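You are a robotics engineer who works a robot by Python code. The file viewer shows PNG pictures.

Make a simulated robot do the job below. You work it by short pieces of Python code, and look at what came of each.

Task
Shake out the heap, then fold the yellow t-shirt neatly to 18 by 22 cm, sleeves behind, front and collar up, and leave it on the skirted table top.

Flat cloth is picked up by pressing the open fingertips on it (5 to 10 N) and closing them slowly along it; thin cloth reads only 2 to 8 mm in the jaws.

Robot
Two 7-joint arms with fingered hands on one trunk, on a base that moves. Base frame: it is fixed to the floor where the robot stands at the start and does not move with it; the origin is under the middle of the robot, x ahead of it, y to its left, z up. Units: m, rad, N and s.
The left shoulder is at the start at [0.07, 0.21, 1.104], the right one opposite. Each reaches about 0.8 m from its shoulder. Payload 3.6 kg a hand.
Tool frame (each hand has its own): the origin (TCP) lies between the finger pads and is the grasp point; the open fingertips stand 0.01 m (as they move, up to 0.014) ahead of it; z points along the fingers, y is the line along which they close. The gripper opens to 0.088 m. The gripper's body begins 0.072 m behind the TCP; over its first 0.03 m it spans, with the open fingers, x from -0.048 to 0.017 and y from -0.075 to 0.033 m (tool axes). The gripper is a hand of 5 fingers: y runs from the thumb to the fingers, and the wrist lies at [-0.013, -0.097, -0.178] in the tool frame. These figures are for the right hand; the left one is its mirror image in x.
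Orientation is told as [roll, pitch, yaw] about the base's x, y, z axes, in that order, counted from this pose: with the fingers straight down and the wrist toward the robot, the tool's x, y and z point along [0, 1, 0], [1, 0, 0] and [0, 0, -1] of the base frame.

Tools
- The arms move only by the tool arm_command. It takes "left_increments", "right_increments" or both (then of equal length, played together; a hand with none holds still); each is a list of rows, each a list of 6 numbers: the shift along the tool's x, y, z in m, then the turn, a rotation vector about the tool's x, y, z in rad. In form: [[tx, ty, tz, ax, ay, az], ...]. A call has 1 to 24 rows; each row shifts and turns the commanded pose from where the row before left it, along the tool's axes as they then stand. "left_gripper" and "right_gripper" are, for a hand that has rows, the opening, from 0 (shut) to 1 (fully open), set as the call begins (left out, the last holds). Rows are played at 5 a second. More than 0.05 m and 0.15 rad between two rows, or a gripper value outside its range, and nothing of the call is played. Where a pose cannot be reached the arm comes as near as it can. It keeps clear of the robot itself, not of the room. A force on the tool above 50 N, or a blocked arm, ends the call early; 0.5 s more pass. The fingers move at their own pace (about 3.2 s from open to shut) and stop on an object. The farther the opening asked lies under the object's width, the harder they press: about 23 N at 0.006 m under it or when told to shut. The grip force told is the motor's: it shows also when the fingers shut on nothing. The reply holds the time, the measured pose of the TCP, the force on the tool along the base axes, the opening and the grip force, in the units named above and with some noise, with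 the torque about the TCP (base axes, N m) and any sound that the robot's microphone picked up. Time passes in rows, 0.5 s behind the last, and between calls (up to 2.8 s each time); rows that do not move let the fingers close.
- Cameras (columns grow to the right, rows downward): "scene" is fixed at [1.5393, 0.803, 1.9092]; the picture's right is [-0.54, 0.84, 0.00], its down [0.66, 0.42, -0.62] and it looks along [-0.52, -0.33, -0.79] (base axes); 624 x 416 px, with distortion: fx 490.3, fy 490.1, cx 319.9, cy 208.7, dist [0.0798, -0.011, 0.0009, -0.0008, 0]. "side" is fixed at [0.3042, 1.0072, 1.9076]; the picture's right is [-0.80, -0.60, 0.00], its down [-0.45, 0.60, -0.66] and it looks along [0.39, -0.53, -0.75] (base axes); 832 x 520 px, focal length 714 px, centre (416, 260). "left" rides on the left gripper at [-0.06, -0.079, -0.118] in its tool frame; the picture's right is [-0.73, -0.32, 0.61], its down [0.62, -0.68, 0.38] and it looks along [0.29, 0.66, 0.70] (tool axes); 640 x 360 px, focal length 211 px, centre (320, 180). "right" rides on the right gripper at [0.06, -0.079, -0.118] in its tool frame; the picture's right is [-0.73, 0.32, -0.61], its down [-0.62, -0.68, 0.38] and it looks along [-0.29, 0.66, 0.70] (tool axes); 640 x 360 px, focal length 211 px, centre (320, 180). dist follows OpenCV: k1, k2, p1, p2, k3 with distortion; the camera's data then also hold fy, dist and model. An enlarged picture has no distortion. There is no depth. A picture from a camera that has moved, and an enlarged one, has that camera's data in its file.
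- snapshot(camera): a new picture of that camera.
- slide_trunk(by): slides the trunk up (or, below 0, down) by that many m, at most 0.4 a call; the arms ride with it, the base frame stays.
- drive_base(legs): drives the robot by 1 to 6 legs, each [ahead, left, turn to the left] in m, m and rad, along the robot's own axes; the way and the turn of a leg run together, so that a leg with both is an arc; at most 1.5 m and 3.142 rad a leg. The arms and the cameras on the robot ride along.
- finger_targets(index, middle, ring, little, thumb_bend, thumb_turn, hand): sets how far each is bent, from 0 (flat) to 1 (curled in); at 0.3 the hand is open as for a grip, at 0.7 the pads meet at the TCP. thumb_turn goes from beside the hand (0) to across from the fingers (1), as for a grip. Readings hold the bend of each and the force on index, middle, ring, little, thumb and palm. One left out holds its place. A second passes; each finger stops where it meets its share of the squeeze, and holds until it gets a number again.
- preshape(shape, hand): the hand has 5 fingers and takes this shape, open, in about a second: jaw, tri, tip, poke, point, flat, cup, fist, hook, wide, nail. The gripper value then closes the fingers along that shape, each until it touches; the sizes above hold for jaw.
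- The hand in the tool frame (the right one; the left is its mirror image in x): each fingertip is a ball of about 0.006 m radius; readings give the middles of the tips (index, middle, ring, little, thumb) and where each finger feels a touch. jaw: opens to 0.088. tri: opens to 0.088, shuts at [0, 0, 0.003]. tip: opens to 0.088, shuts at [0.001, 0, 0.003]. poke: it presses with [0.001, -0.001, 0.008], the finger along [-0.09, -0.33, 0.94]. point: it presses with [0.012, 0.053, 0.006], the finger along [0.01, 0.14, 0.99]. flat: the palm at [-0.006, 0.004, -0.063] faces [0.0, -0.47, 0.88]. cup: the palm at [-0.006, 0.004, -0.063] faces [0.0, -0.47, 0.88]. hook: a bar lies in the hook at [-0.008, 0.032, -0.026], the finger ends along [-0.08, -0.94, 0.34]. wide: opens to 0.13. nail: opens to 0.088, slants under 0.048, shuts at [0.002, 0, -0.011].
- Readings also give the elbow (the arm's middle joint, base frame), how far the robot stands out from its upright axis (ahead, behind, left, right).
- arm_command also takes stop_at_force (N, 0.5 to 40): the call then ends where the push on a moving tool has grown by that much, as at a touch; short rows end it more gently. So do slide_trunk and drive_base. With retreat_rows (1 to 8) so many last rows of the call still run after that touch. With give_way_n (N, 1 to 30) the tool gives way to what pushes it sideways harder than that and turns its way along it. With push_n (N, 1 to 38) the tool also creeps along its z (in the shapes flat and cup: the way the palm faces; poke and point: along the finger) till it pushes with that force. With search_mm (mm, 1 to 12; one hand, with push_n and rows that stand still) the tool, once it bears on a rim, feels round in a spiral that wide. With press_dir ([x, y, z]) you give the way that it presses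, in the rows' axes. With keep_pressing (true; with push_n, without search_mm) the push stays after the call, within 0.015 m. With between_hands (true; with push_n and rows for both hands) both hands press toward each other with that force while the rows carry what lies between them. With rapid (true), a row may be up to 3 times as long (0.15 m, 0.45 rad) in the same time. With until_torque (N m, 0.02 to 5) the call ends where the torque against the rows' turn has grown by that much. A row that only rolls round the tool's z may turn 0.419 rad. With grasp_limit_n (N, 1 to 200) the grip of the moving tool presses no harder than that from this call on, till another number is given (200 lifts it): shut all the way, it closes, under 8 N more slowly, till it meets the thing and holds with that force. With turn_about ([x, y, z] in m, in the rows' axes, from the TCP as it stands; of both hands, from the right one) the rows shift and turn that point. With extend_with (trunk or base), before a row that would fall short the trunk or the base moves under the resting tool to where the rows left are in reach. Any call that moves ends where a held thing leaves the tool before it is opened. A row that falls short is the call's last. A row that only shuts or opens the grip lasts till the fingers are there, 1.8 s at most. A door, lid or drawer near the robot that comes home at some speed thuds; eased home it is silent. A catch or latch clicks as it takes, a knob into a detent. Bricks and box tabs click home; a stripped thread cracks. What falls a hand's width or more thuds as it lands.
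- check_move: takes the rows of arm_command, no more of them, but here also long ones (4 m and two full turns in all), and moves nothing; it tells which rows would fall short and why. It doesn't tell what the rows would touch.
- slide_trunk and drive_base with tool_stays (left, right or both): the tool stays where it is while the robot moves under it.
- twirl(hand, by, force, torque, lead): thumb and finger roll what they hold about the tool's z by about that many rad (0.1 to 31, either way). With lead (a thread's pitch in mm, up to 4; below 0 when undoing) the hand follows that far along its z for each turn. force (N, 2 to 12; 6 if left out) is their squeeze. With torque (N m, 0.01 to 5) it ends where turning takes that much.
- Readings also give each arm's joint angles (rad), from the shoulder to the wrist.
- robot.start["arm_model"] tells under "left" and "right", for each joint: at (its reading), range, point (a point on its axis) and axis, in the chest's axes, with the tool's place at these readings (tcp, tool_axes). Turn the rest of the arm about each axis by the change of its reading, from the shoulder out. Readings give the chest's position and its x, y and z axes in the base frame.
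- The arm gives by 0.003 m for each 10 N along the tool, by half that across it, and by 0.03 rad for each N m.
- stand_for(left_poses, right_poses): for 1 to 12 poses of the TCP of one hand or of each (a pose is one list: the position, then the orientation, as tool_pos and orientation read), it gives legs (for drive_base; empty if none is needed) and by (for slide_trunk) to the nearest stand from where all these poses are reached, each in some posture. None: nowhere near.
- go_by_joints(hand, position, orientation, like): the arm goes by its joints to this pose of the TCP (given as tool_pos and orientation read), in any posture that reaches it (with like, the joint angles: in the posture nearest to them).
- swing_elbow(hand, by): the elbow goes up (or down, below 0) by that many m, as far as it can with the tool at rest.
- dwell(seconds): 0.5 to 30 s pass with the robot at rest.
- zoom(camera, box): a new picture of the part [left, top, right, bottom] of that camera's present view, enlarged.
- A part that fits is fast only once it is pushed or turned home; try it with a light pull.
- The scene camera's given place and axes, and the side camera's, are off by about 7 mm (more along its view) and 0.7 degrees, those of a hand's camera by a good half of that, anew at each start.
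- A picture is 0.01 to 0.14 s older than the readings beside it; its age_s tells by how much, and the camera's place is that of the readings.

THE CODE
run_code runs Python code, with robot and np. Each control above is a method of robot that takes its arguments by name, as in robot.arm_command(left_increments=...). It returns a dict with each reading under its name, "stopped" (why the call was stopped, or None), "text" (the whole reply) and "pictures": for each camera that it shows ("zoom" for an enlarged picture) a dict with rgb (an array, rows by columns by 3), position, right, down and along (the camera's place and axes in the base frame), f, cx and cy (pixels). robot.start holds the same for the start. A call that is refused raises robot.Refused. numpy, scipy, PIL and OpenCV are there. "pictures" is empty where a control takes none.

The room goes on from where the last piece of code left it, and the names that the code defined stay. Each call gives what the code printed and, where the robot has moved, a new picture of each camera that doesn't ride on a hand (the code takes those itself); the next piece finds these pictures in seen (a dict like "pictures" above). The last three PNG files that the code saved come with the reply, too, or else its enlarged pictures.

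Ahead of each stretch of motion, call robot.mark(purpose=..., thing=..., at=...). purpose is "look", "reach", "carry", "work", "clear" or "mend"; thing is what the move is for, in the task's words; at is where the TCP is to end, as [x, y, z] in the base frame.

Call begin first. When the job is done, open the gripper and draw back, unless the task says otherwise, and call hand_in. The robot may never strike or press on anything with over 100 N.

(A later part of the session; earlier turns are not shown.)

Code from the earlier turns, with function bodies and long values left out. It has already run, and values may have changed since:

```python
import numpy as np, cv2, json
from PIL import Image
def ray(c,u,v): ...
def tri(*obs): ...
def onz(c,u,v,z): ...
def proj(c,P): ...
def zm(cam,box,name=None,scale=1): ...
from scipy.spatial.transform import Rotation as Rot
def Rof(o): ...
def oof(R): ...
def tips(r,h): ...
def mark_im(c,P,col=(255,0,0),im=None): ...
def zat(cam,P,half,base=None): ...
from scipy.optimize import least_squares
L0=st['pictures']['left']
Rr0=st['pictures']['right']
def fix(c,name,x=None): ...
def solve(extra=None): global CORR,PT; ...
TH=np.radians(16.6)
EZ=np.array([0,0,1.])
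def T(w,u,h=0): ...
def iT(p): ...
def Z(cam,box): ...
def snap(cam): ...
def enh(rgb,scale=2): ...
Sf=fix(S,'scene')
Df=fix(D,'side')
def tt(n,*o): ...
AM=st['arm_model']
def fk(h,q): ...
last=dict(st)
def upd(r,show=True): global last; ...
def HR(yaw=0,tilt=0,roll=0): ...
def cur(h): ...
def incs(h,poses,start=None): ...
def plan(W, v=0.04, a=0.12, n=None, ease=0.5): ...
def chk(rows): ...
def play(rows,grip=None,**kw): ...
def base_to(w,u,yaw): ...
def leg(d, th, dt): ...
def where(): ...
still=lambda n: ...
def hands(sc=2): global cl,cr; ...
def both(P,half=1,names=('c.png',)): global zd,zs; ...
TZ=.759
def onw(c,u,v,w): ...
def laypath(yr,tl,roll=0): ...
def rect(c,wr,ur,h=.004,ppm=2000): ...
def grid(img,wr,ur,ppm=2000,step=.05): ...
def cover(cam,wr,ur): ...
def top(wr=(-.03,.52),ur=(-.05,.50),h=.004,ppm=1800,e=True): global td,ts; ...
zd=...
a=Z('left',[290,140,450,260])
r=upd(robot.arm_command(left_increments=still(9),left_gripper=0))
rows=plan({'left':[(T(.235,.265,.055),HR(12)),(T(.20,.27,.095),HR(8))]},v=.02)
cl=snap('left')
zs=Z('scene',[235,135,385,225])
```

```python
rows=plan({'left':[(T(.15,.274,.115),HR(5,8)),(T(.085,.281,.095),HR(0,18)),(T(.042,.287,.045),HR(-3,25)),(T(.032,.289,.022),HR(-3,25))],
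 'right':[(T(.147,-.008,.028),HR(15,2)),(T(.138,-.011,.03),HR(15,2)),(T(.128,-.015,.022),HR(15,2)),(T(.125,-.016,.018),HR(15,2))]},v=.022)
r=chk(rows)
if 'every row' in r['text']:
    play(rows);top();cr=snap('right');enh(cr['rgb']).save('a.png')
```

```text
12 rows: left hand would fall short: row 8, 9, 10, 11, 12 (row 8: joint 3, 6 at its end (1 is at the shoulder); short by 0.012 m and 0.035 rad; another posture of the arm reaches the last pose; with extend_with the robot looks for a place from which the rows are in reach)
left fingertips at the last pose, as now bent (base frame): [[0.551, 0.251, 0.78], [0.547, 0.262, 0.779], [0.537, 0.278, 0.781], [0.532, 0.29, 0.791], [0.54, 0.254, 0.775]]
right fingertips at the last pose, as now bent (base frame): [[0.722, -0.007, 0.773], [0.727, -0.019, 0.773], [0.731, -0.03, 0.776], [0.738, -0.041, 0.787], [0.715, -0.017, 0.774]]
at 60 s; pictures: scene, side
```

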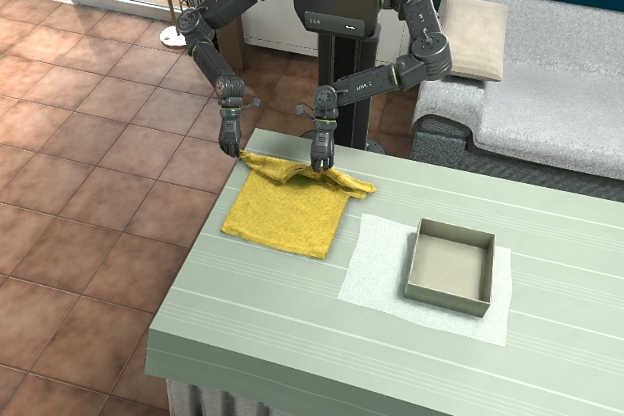

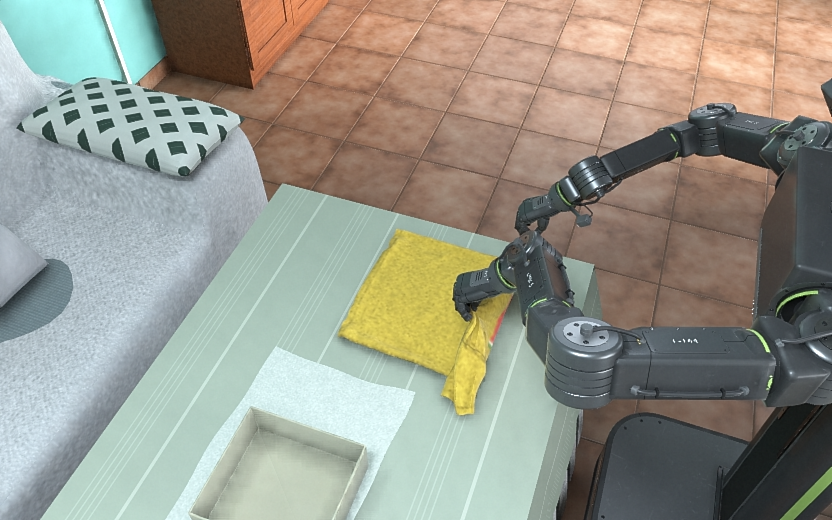

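```python
def ok(rows):
    return 'every row' in robot.check_move(**{h+'_increments':x for h,x in rows.items()})['text']
for tl,yw in [(14,-10),(8,-10),(0,-10)]:
    rows=plan({'left':[(T(.15,.274,.115),HR(3,tl*.3)),(T(.085,.281,.095),HR(yw*.5,tl*.7)),(T(.042,.287,.045),HR(yw,tl)),(T(.032,.289,.022),HR(yw,tl))],
     'right':[(T(.147,-.008,.028),HR(15,2)),(T(.138,-.011,.03),HR(15,2)),(T(.128,-.015,.022),HR(15,2)),(T(.125,-.016,.018),HR(15,2))]},v=.022)
    if ok(rows):
        print(tl,yw);play(rows);top();cr=snap('right');enh(cr['rgb']).save('a.png');break
```

```text
14 -10
t 62.8 stopped None
  left [0.0315 0.289  0.0224] ori [  0.  -13.4 -10. ] F [0.6, -0.6, 0.9] w 0.0 g 22.9 ff [0.0, 0.1, 0.0, 0.0, 0.1, 0.0]
  right [ 0.1253 -0.0155  0.0182] ori [-0.1 -2.3 14.9] F [-0.2, 1.0, 0.1] w 0.0 g 10.0 ff [0.0, 0.0, 0.0, 0.1, 0.0, 0.0]
  > left joints allow a turn about the tool's z of: [1.396, 0.0]
  > right joints allow a turn about the tool's z of: [0.524, -0.349]
at 63 s; pictures: scene, side, top_scene.png, top_side.png, a.png
```

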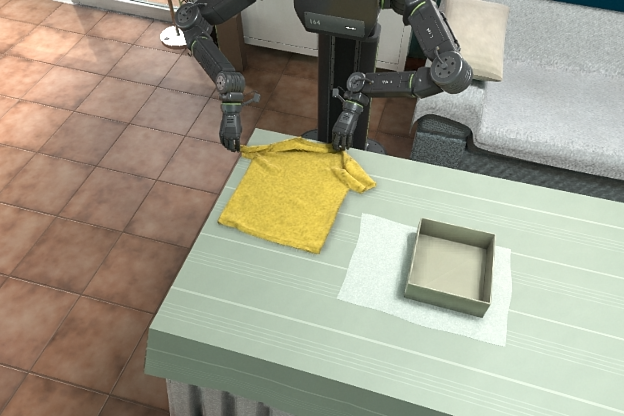

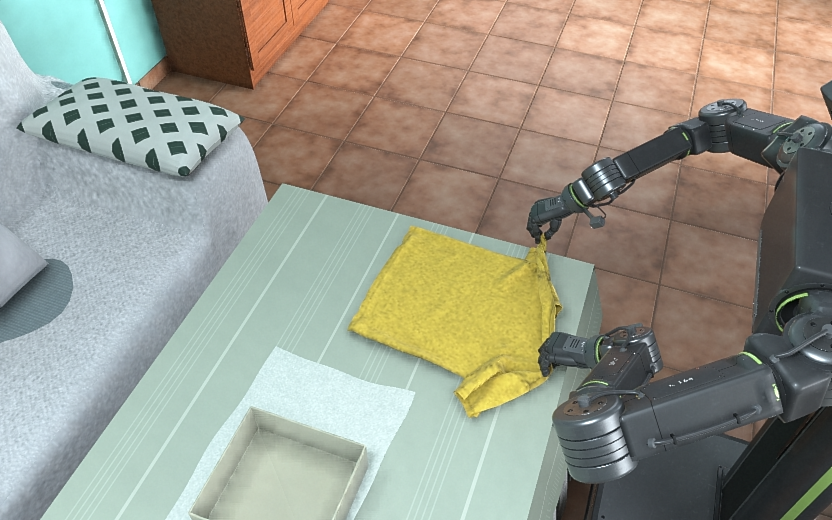

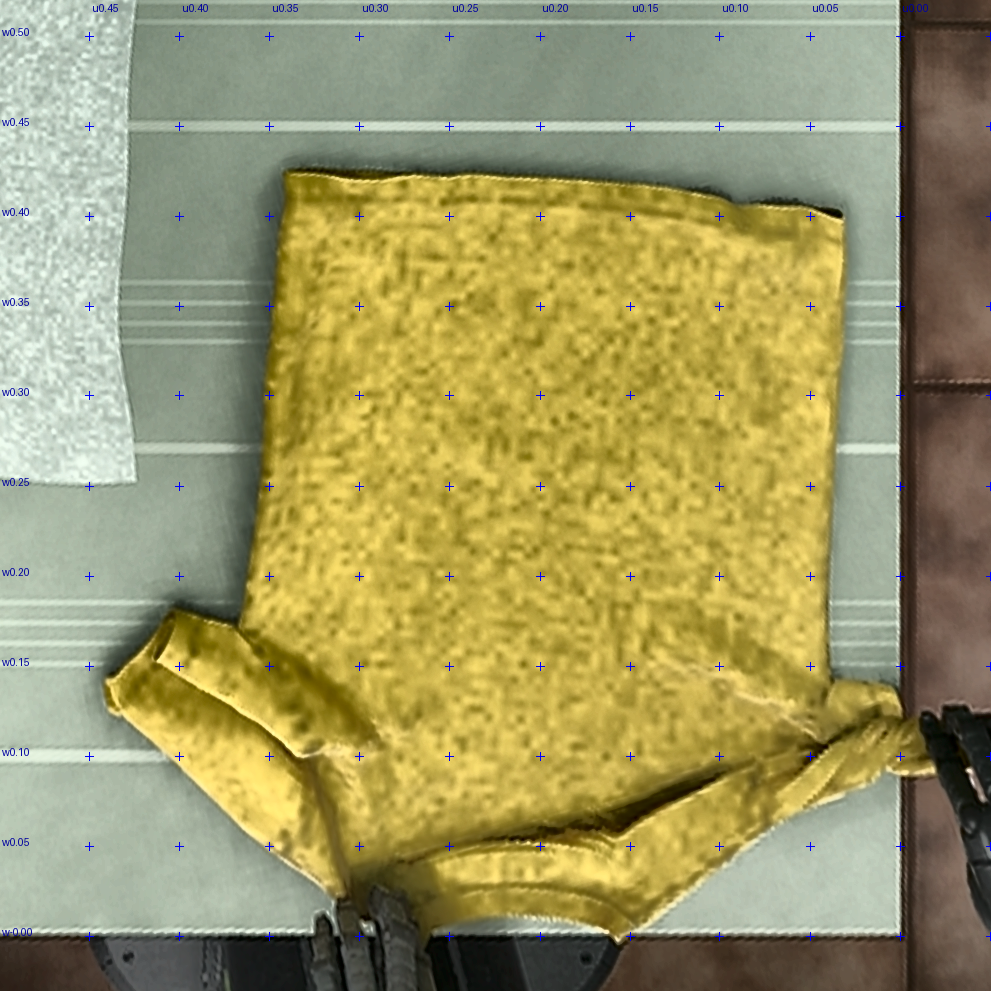

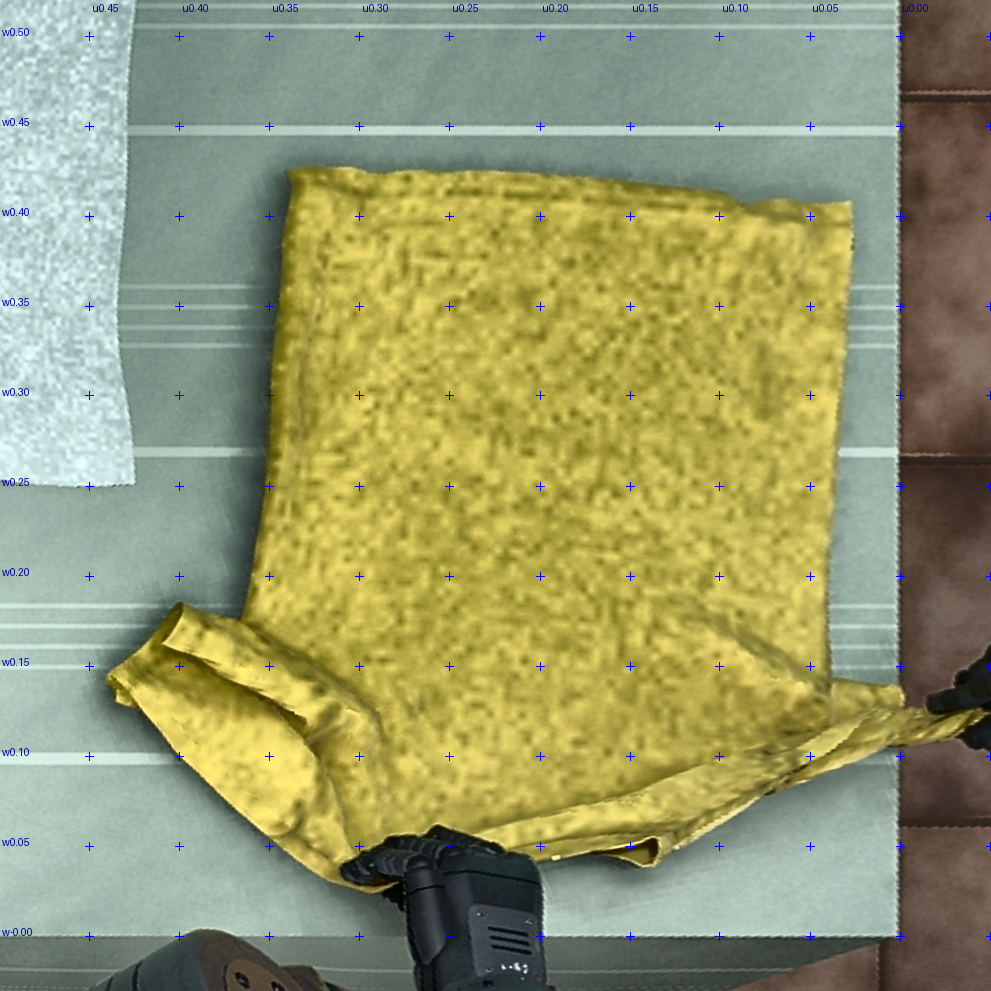

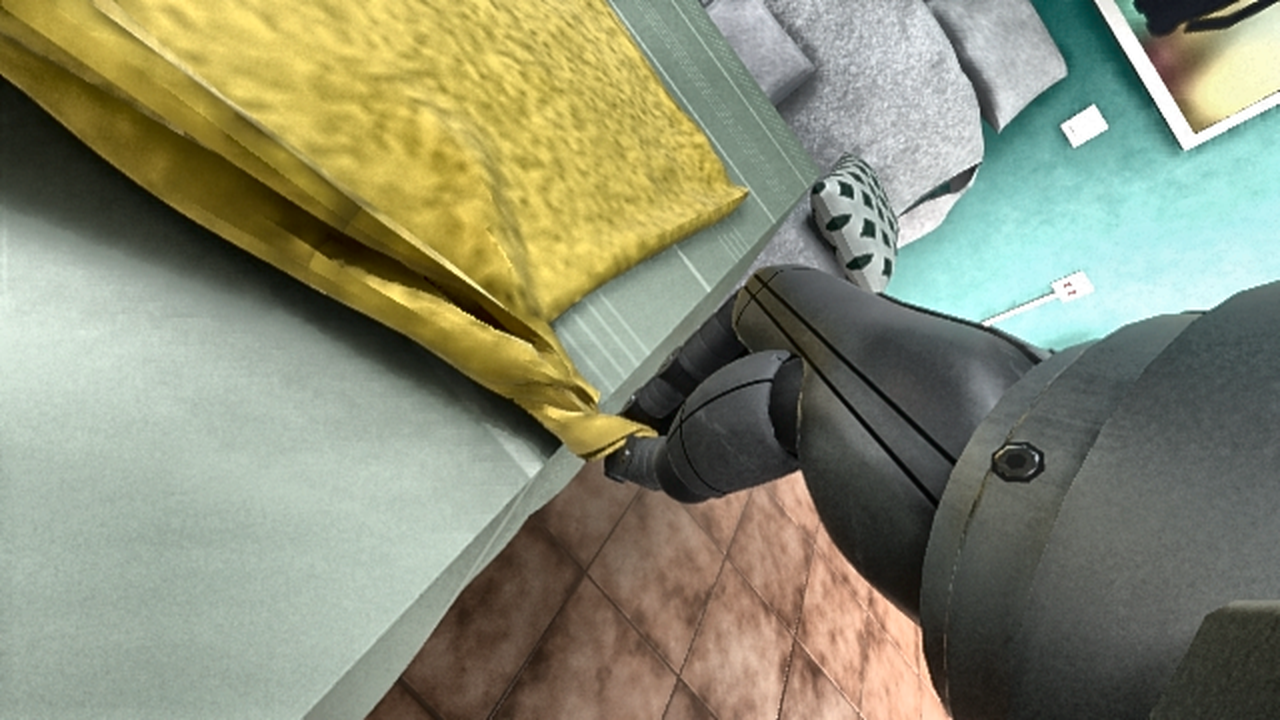

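```python
robot.mark(purpose='clear',thing='yellow t-shirt',at=list(map(float,T(.05,.33,.11))))
rows=plan({'left':[(T(.032,.289,.028),HR(-8,10))],'right':[(T(.122,-.028,.022),HR(15,2))]},n=6)
play(rows,{'left':.5,'right':.5})
rows=plan({'left':[(T(.032,.295,.07),HR(-6,6)),(T(.04,.33,.12),HR(-3,0))],'right':[(T(.12,-.045,.06),HR(15,2)),(T(.10,-.03,.12),HR(15,0))]},v=.03)
if ok(rows): play(rows)
else: chk(rows)
top(wr=(-.06,.47),ur=(-.06,.49))
cr=snap('right');cl=snap('left');enh(np.vstack([cl['rgb'],cr['rgb']]),1.7).save('a.png')
```

```text
t 64.5 stopped None
  left [0.032  0.289  0.0282] ori [ -0.1 -10.3  -8. ] F [-0.1, -0.2, 0.1] w 0.0435 g 0.2 ff [0.1, 0.0, 0.0, 0.0, 0.0, 0.0]
  right [ 0.1215 -0.0285  0.0216] ori [ 0.4 -1.8 15.4] F [0.3, 0.8, -0.2] w 0.0426 g 0.0 ff [0.1, 0.0, 0.1, 0.0, 0.1, 0.0]
  > left joints allow a turn about the tool's z of: [1.222, 0.0]
  > right joints allow a turn about the tool's z of: [0.524, -0.349]
t 66.4 stopped None
  left [0.0401 0.33   0.12  ] ori [ 0.1  0.1 -3. ] F [0.4, -0.1, 0.1] w 0.0435 g 0.0 ff [0.0, 0.0, 0.0, 0.1, 0.0, 0.0]
  right [ 0.1    -0.0298  0.1198] ori [-0.1 -0.1 14.8] F [0.5, 0.1, -0.7] w 0.0426 g 0.0 ff [0.0, 0.0, 0.1, 0.1, 0.0, 0.0]
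  > left joints allow a turn about the tool's z of: [1.047, -1.571]
  > right joints allow a turn about the tool's z of: [0.349, -0.349]
at 66 s; pictures: scene, side, top_scene.png, top_side.png, a.png
```

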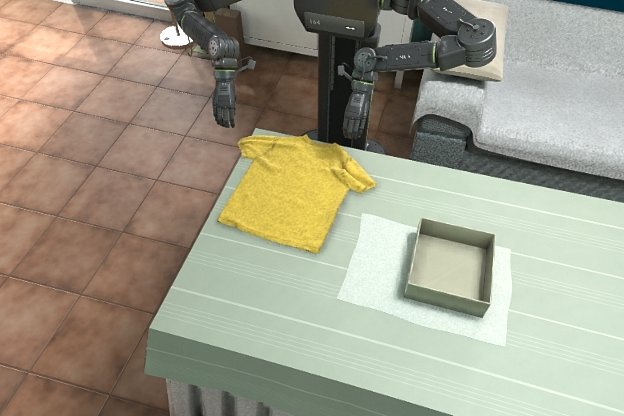

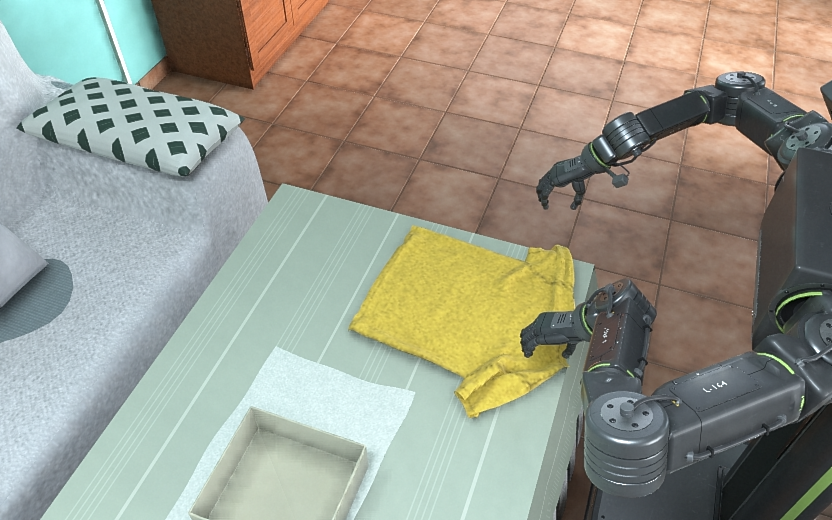

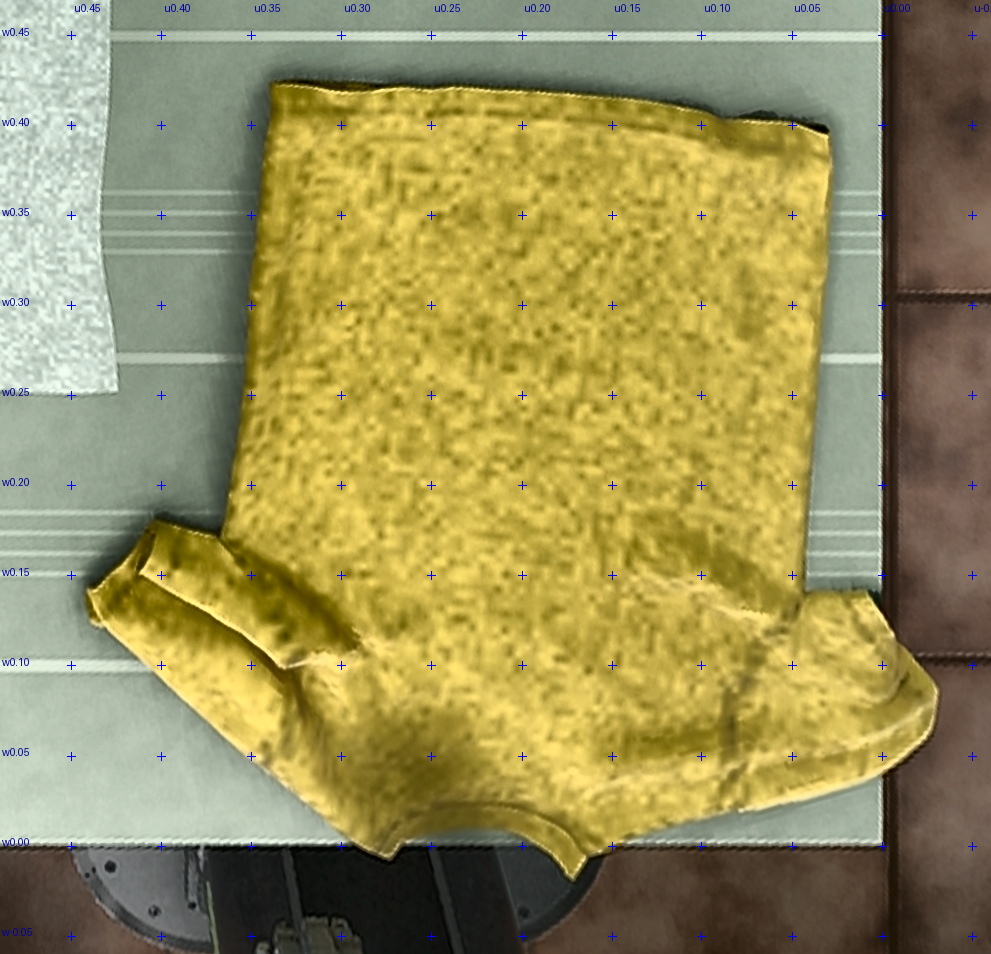

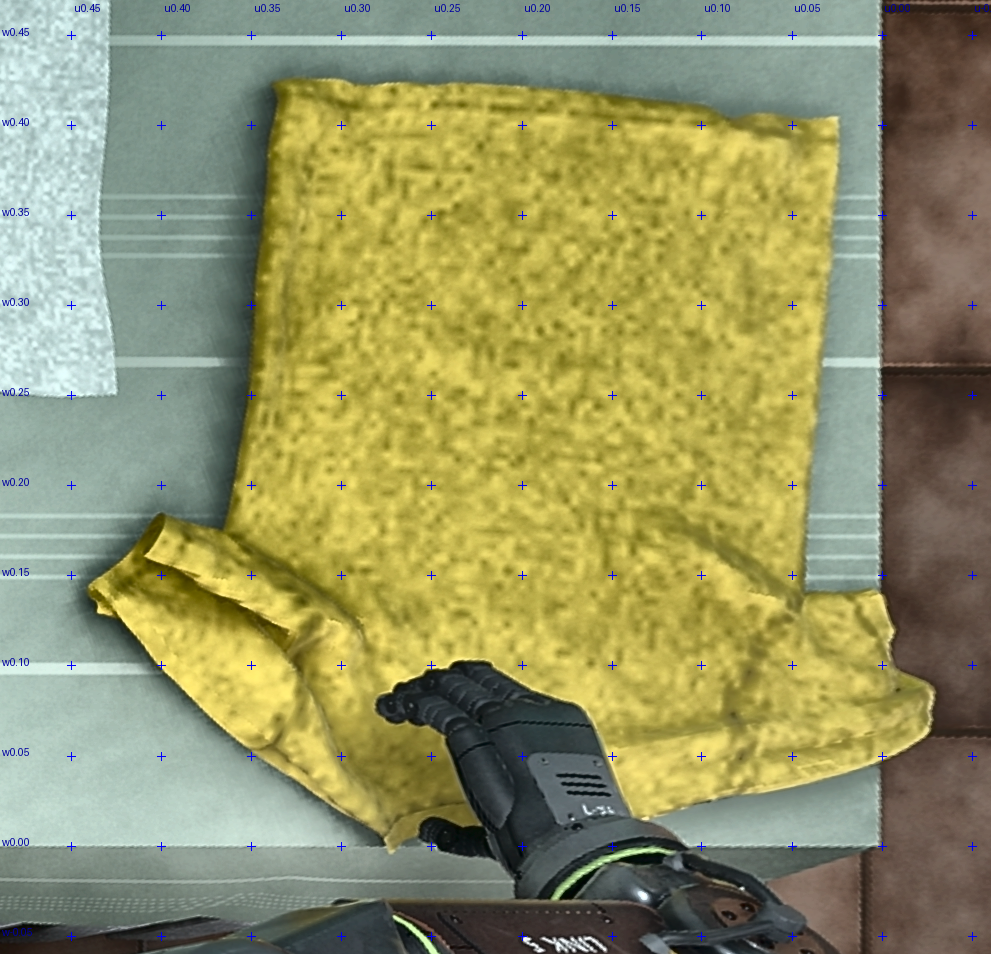

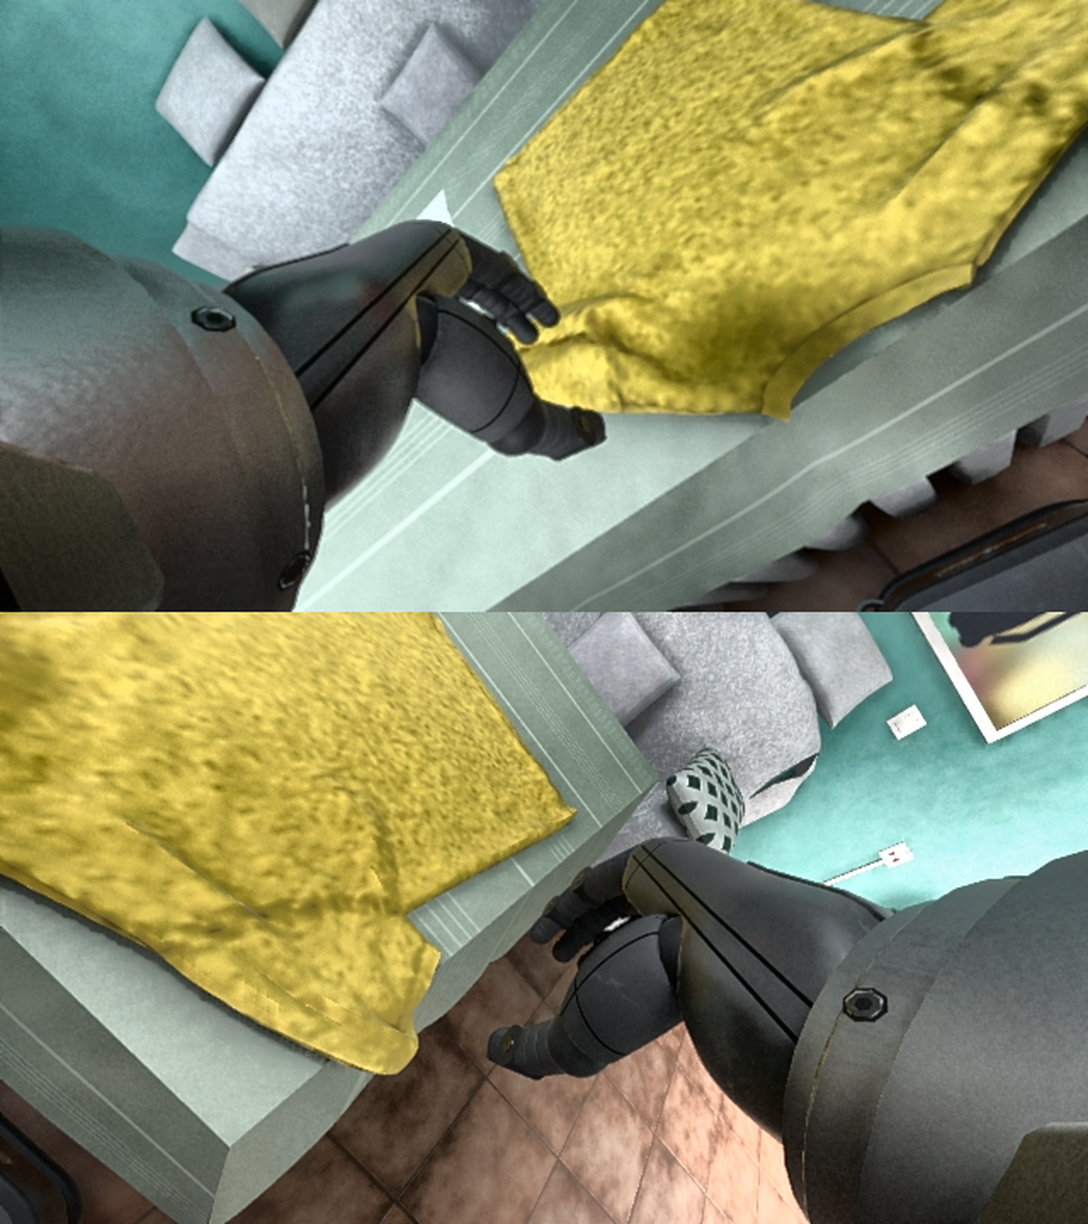

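```python
L0f=fix(L0,'left');R0f=fix(Rr0,'right')
for n,c,uv in [('R skirt a',R0f,(325/2,587/2)),('R skirt b',R0f,(372/2,565/2)),('R skirt c',R0f,(240/2,580/2)),('L skirt a',L0f,(1149/2,397/2)),('L skirt b',L0f,(1120/2,423/2)),('L skirt c',L0f,(1085/2,470/2))]:
    print(n,[iT(onz(c,*uv,z))[:2] for z in (0,.1,.2,.3)])
tt('cloth corner',(R0f,388/2,536/2),(L0f,1210/2,207/2))
print('sofa',[iT(onz(Df,*uv,z))[:2] for uv in [(268,205),(245,135)] for z in (0,.3,.6)])
print('cabinet',iT(onz(Df,252,88,0))[:2],iT(onz(Df,328,0,0))[:2])
print('plant, etc',[iT(onz(Sf,*uv,0))[:2] for uv in [(243,70),(178,45),(335,62)]])
def ik(h,p,R,q0,base,cz):
    # base=(w,u,yaw deg)
    B=Rot.from_euler('z',TH+np.radians(base[2])).as_matrix();o=T(base[0],base[1]);o[2]=cz;o=o+B@[.002,0,0]
    pl=B.T@(p-o);Rl=B.T@R;rg=np.array(AM[h]['range'])
    def f(q):
        a,Q=fk(h,q);return np.r_[(a-pl)*10,Rot.from_matrix(Rl.T@Q).as_rotvec(),(q-q0)*.002]
    s=least_squares(f,np.clip(q0,rg[:,0]+.03,rg[:,1]-.03),bounds=(rg[:,0]+.02,rg[:,1]-.02))
    return s.x.round(2),round(np.linalg.norm(s.fun[:3])/10,4),round(np.linalg.norm(s.fun[3:6]),3)
ql=np.array(last['left_joint angles']);qr=np.array(last['right_joint angles']);print(ql,qr)
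B=(.28,-.35,90)
for n,h,p,R in [('far sleeve','left',T(.125,.425,.008),HR(95,10)),('far sleeve5','left',T(.125,.425,.008),HR(90,5)),('far hem','right',T(.405,.33,.008),HR(85)),('end sl','left',T(.085,.185,.025),HR(85,30)),('end hem','right',T(.40,.23,.02),HR(85,30)),
  ('near sl','left',T(.085,.01,.008),HR(85)),('near hem','right',T(.38,.04,.008),HR(85)),('end sl','left',T(.11,.23,.025),HR(85,-20)),('end hem','right',T(.39,.14,.02),HR(85,-20))]:
    print(n,ik(h,p,R,ql if h=='left' else qr,B,1.04))
```

```text
R skirt a [array([-0.0968, -0.0533]), array([-0.0985, -0.0464]), array([-0.1001, -0.0396]), array([-0.1017, -0.0327])]
R skirt b [array([-0.0465, -0.1186]), array([-0.0526, -0.106 ]), array([-0.0586, -0.0933]), array([-0.0647, -0.0808])]
R skirt c [array([-0.1034,  0.0808]), array([-0.1045,  0.0758]), array([-0.1055,  0.0709]), array([-0.1066,  0.066 ])]
L skirt a [array([-0.096 , -0.0577]), array([-0.099 , -0.0191]), array([-0.102 ,  0.0194]), array([-0.1049,  0.058 ])]
L skirt b [array([-0.0907,  0.0075]), array([-0.0942,  0.0404]), array([-0.0976,  0.0732]), array([-0.101,  0.106])]
L skirt c [array([-0.0986,  0.1145]), array([-0.1013,  0.1379]), array([-0.1041,  0.1613]), array([-0.1068,  0.1846])]
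cloth corner [-0.0492 -0.0548 -0.2199] [0.0015, 0.0015]
sofa [array([ 1.219 , -0.5824]), array([ 1.0304, -0.3227]), array([ 0.8418, -0.063 ]), array([ 1.5089, -0.9262]), array([ 1.2748, -0.6125]), array([ 1.0408, -0.2989])]
cabinet [ 1.6437 -1.2341] [ 1.6482 -2.0662]
plant, etc [array([-1.2242, -0.6075]), array([-1.3419, -1.0988]), array([-1.4711, -0.0789])]
[ 1.702  0.866 -2.028  2.438  0.677 -1.319  1.726] [ 0.785  1.157 -0.942  2.204 -2.299  1.154 -2.391]
far sleeve (array([ 1.42,  0.16, -1.75,  0.53,  1.11, -0.65,  0.78]), np.float64(0.0), np.float64(0.0))
far sleeve5 (array([ 1.38,  0.03, -1.47,  0.2 ,  1.26, -0.67,  0.27]), np.float64(0.0011), np.float64(0.016))
far hem (array([ 1.13,  0.36, -1.09,  1.19, -2.54,  1.23, -2.3 ]), np.float64(0.0), np.float64(0.0))
end sl (array([ 1.54,  1.02, -2.09,  2.17, -0.12, -1.03,  1.85]), np.float64(0.0), np.float64(0.0))
end hem (array([ 1.91,  0.31, -2.55,  1.95, -2.84,  1.24, -0.72]), np.float64(0.0004), np.float64(0.022))
near sl (array([ 2.08,  1.03, -2.55,  2.49,  0.7 , -0.97,  1.64]), np.float64(0.0091), np.float64(0.141))
near hem (array([ 1.81,  0.57, -2.21,  2.42, -2.44,  1.39, -0.99]), np.float64(0.0), np.float64(0.0))
end sl (array([ 1.56,  0.65, -1.74,  1.45,  1.38, -1.18,  0.78]), np.float64(0.0), np.float64(0.0))
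end hem (array([ 1.46,  0.67, -1.63,  1.86, -1.98,  1.39, -1.82]), np.float64(0.0), np.float64(0.0))
at 66 s; pictures: none, as the robot has not moved
```

```python
robot.mark(purpose='reach',thing='yellow t-shirt side',at=list(map(float,T(.152,.05,.12))))
l1=leg(*base_to(-.41,0.0,0))
r=upd(robot.drive_base(legs=[l1,[0,-.41*np.pi/2,np.pi/2]]));where()
if not r['stopped']:
    l3=leg(*base_to(.27,-.365,90));print(l3)
    r=upd(robot.drive_base(legs=[l3]));where()
hands()
```

```text
t 71.9 stopped None
  left [-0.1145 -0.012   0.1198] ori [ 0.1  0.1 84.8] F [0.5, 0.1, 0.0] w 0.0435 g 0.1 ff [0.1, 0.0, 0.0, 0.1, 0.1, 0.0]
  right [0.2472 0.0336 0.1199] ori [-2.000e-01 -1.000e-01  1.025e+02] F [-0.2, 0.8, 0.1] w 0.0426 g 0.1 ff [0.1, 0.0, 0.0, 0.1, 0.1, 0.0]
  > cut short: leg 2
base [ 0.0024 -0.4261] 87.3 chest z 1.1328 [-0.669, 0.271]
[0.06748129890793073, -0.26614021799450444, 0.04752098262595528]
t 78.1 stopped stopped in leg 1: the robot was blocked (the scanner: something stands in the base's way); the commanded pose is now the measured one
  left [0.0957 0.0337 0.1199] ori [ 0.1  0.1 87. ] F [0.0, 0.5, 0.2] w 0.0435 g 0.1 ff [0.1, 0.1, 0.1, 0.0, 0.0, 0.1]
  right [0.4554 0.0934 0.1197] ori [-1.000e-01 -1.000e-01  1.048e+02] F [0.4, 0.5, -0.3] w 0.0426 g 0.0 ff [0.0, 0.0, 0.1, 0.1, 0.1, 0.0]
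  > stops so far: 1
  > stopped in leg 1: the robot was blocked (the scanner: something stands in the base's way); the commanded pose is now the measured one
base [ 0.2256 -0.3784] 89.8 chest z 1.1328 [-0.669, 0.271]
at 78 s; pictures: scene, side, a.png, b.png
```

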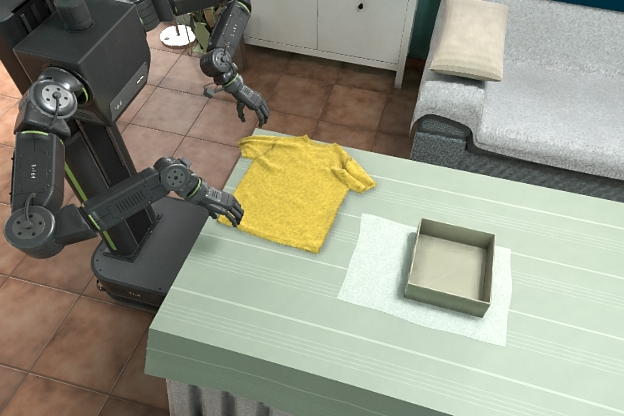

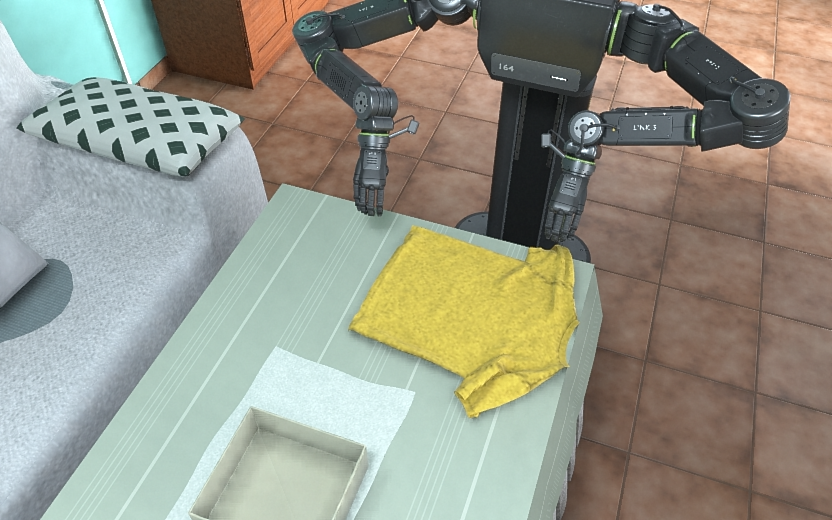

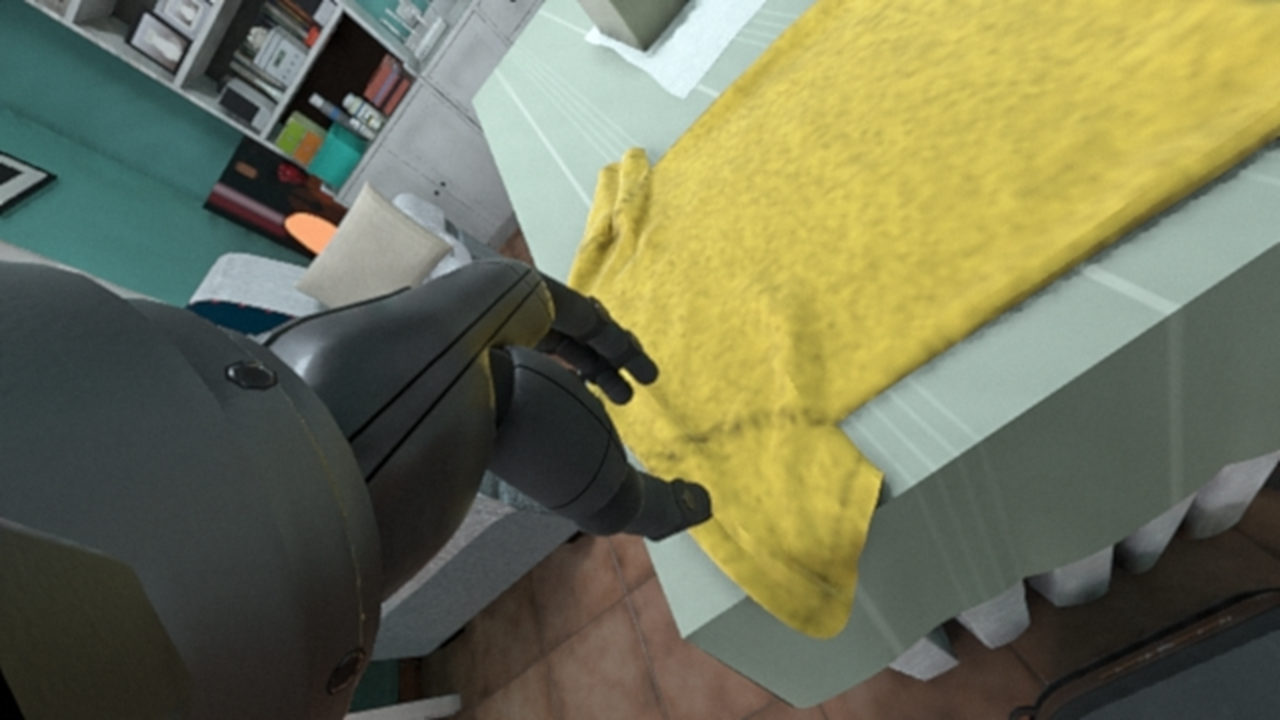

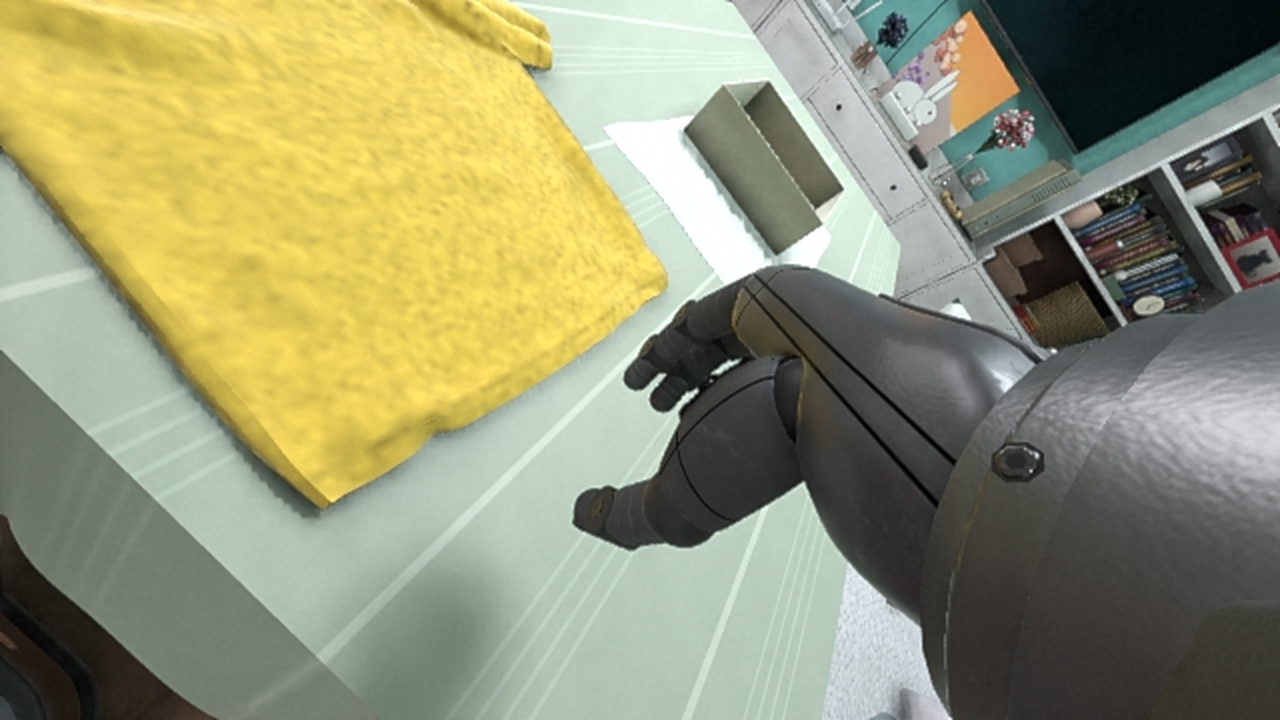

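```python
zd=Z('side',[435,345,575,432]);enh(zd['rgb'],1.6).save('a.png')
zs=Z('scene',[305,140,385,200]);enh(zs['rgb'],2).save('b.png')
zd2=Z('side',[325,285,465,372]);zs2=Z('scene',[270,215,374,284])
Image.fromarray(np.hstack([np.array(enh(zd2['rgb'],1))[:414],np.array(enh(zs2['rgb'],1))[:414]])).save('c.png')
```

```text
at 78 s; pictures: a.png, b.png, c.png
```

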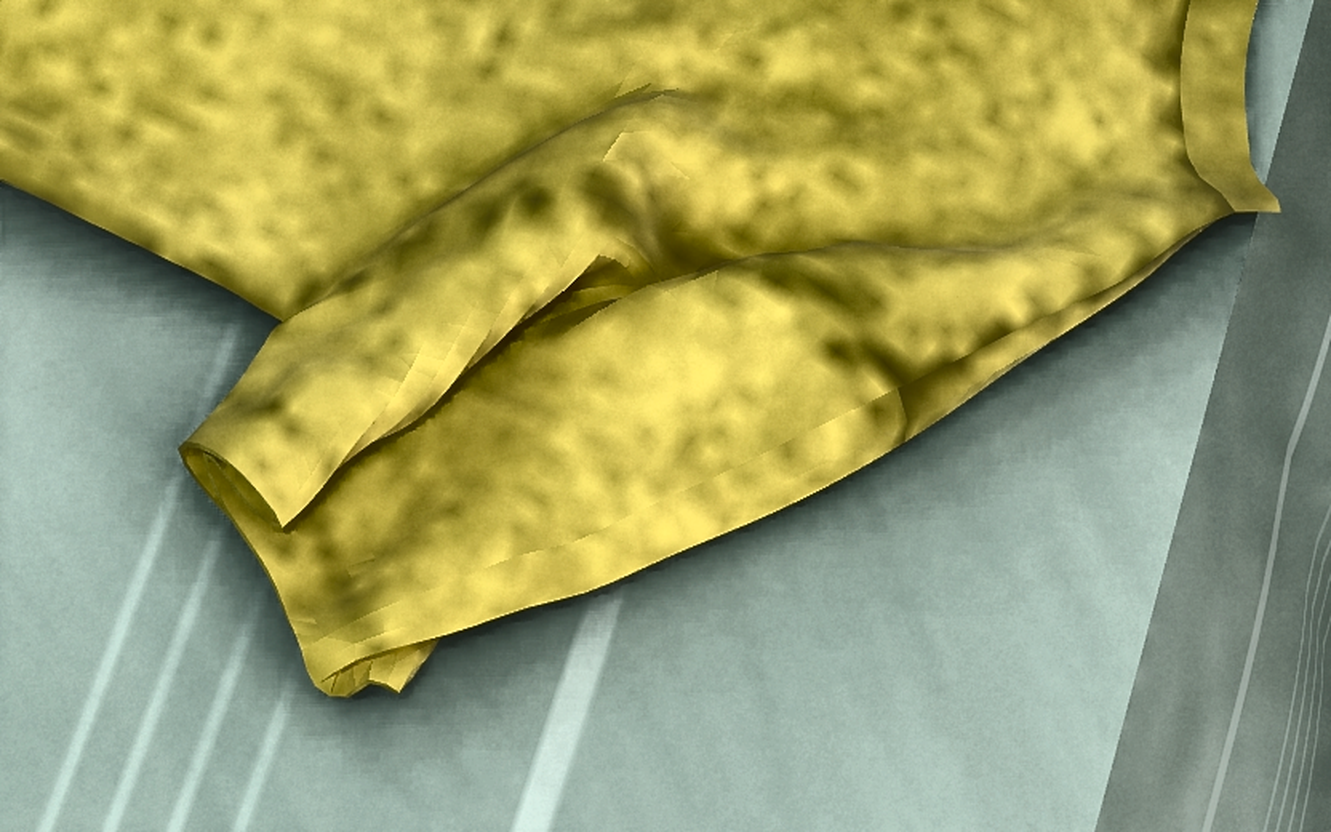

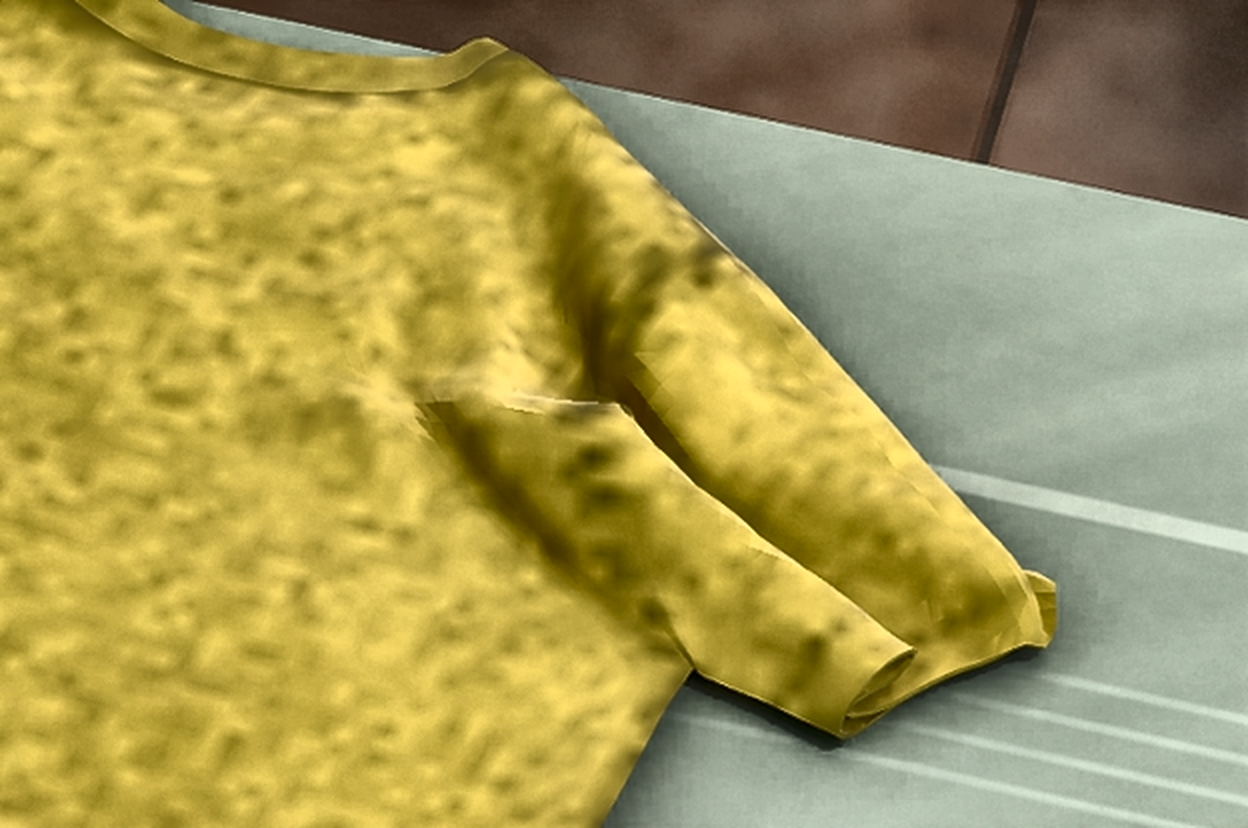

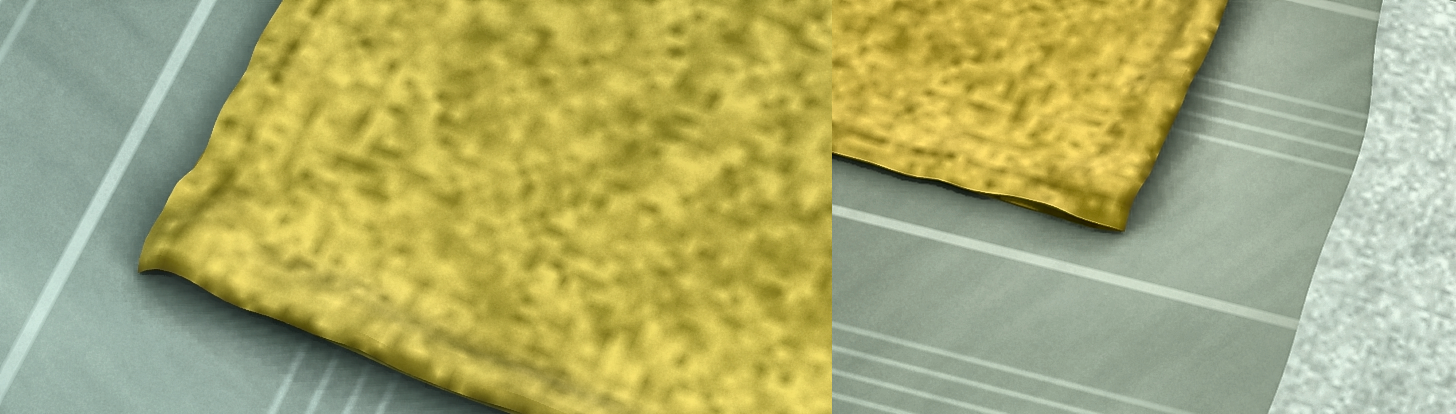

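```python
tt('cuff top',(zd,325/1.6,690/1.6),(zs,1042/2,645/2))
tt('cuff under',(zd,400/1.6,692/1.6),(zs,1055/2,587/2))
tt('cuff bend',(zd,180/1.6,448/1.6),(zs,843/2,737/2))
tt('cuff curl',(zd,284/1.6,527/1.6),(zs,915/2,650/2))
tt('armpit curl',(zd,600/1.6,257/1.6),(zs,620/2,404/2))
tt('shoulder',(zd,903/1.6,440/1.6),(zs,722/2,245/2))
tt('neck',(zd,1279/1.6,210/1.6),(zs,488/2,38/2))
tt('hem',(zd2,140,269),(zs2,1123-832,232))
ql=np.array(last['left_joint angles']);qr=np.array(last['right_joint angles'])
B=(.2256,-.3784,89.8)
for cz in (1.13,1.06,1.0):
  for yw,tl in [(85,20),(85,28),(100,28),(115,28),(120,35)]:
    print(cz,yw,tl,ik('left',T(.135,.425,.012),HR(yw,tl),ql,B,cz))
  print('R',ik('right',T(.405,.33,.008),HR(85),qr,B,cz),ik('right',T(.40,.23,.02),HR(85,20),qr,B,cz))
```

```text
cuff top [0.1433 0.4411 0.0044] [0.0001, 0.0001]
cuff under [0.1296 0.4402 0.0095] [0.0006, 0.0006]
cuff bend [0.1848 0.4044 0.0091] [0.0008, 0.0008]
cuff curl [0.1599 0.4152 0.0129] [0.0002, 0.0002]
armpit curl [0.1178 0.3393 0.0223] [0.0029, 0.0029]
shoulder [0.0522 0.349  0.0091] [0.0044, 0.0044]
neck [-0.0037  0.2756  0.0071] [0.0001, 0.0001]
hem [0.4241 0.3395 0.0042] [0.0007, 0.0007]
1.13 85 20 (array([ 1.18, -0.05, -1.75,  0.19,  0.47, -0.17,  1.26]), np.float64(0.025), np.float64(0.108))
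1.13 85 28 (array([ 1.15, -0.05, -1.68,  0.19, -0.19, -0.17,  1.84]), np.float64(0.0224), np.float64(0.049))
1.13 100 28 (array([ 1.19, -0.11, -2.14,  0.19,  0.32, -0.35,  1.92]), np.float64(0.0248), np.float64(0.104))
1.13 115 28 (array([ 1.19, -0.14, -2.07,  0.19,  0.39, -0.51,  1.91]), np.float64(0.0305), np.float64(0.209))
1.13 120 35 (array([ 1.17, -0.15, -2.09,  0.19,  0.28, -0.59,  2.04]), np.float64(0.033), np.float64(0.254))
R (array([ 1.07,  0.3 , -1.1 ,  0.8 , -2.51,  0.9 , -2.48]), np.float64(0.0), np.float64(0.0)) (array([ 1.71,  0.4 , -2.55,  1.65, -2.84,  0.91, -0.84]), np.float64(0.0008), np.float64(0.049))
1.06 85 20 (array([ 1.29, -0.05, -1.56,  0.19,  0.98, -0.31,  0.58]), np.float64(0.0058), np.float64(0.046))
1.06 85 28 (array([ 1.33, -0.03, -2.06,  0.28,  0.81, -0.21,  1.24]), np.float64(0.0), np.float64(0.0))
1.06 100 28 (array([ 1.28, -0.12, -1.83,  0.19,  0.46, -0.46,  1.47]), np.float64(0.0041), np.float64(0.03))
1.06 115 28 (array([ 1.26, -0.16, -1.61,  0.19,  0.2 , -0.65,  1.62]), np.float64(0.0127), np.float64(0.125))
1.06 120 35 (array([ 1.25, -0.18, -1.89,  0.19,  0.27, -0.71,  1.83]), np.float64(0.0154), np.float64(0.16))
R (array([ 1.14,  0.37, -1.08,  0.98, -2.47,  1.07, -2.47]), np.float64(0.0), np.float64(0.0)) (array([ 1.55,  0.72, -2.03,  1.81, -2.84,  1.04, -1.35]), np.float64(0.0), np.float64(0.0))
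1.0 85 20 (array([ 1.43,  0.03, -1.72,  0.39,  1.14, -0.47,  0.62]), np.float64(0.0), np.float64(0.0))
1.0 85 28 (array([ 1.5 ,  0.13, -2.03,  0.65,  0.7 , -0.38,  1.36]), np.float64(0.0), np.float64(0.0))
1.0 100 28 (array([ 1.47,  0.01, -1.98,  0.53,  0.65, -0.64,  1.48]), np.float64(0.0), np.float64(0.0))
1.0 115 28 (array([ 1.38, -0.19, -1.79,  0.19,  0.52, -0.75,  1.48]), np.float64(0.0049), np.float64(0.059))
1.0 120 35 (array([ 1.36, -0.21, -1.94,  0.19,  0.45, -0.81,  1.69]), np.float64(0.0069), np.float64(0.086))
R (array([ 1.22,  0.4 , -1.06,  1.06, -2.42,  1.2 , -2.48]), np.float64(0.0), np.float64(0.0)) (array([ 1.01,  0.76, -1.14,  1.88, -2.84,  1.26, -1.97]), np.float64(0.0), np.float64(0.0))
at 78 s; pictures: none, as the robot has not moved
```

```python
SA=np.radians(-5);SN=np.array([-.01,.220])
def SF(a,b,h=0):
    return T(SN[0]+a*np.cos(SA)-b*np.sin(SA),SN[1]+a*np.sin(SA)+b*np.cos(SA),h)
def iS(p):
    q=iT(p);d=q[...,:2]-SN
    return np.stack([d@[np.cos(SA),np.sin(SA)],d@[-np.sin(SA),np.cos(SA)],q[...,2]],-1).round(4)
print(iS(T(.398,.333)),iS(T(.424,.3395)),iS(T(.122,.425)))
DZ=.165
def dry(Wl,Wr,dz=0):
    rows={'left':incs('left',[(p+dz*EZ,R) for p,R in Wl]),'right':incs('right',[(p+dz*EZ,R) for p,R in Wr])}
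    print(robot.check_move(left_increments=rows['left'],right_increments=rows['right'])['text'].split('\nleft fingertips')[0])
for ye,te in [(85,20),(95,15),(85,5)]:
    Wl=[(T(.11,.22,.07),HR(90,12)),(T(.12,.425,.065),HR(92,22)),(T(.122,.43,.022),HR(92,22)),(SF(.10,.20,.07),HR(90,20)),(SF(.09,.09,.135),HR(85,22)),(SF(.09,0,.09),HR(85,28)),(SF(.09,-.037,.025),HR(85,30))]
    Wr=[(T(.43,.22,.07),HR(95,0)),(T(.398,.335,.065),HR(85,0)),(T(.398,.335,.008),HR(85,0)),(SF(.395,.135,.03),HR(85,0)),(SF(.395,.09,.052),HR(ye,te*.5)),(SF(.395,.062,.04),HR(ye,te*.8)),(SF(.395,.05,.02),HR(ye,te))]
    dry(Wl,Wr,DZ)
```

```text
[0.3966 0.1481 0.    ] [0.4219 0.1569 0.    ] [0.1136 0.2157 0.    ]
every row is in reach
every row is in reach
every row is in reach
at 78 s; pictures: scene, side
```

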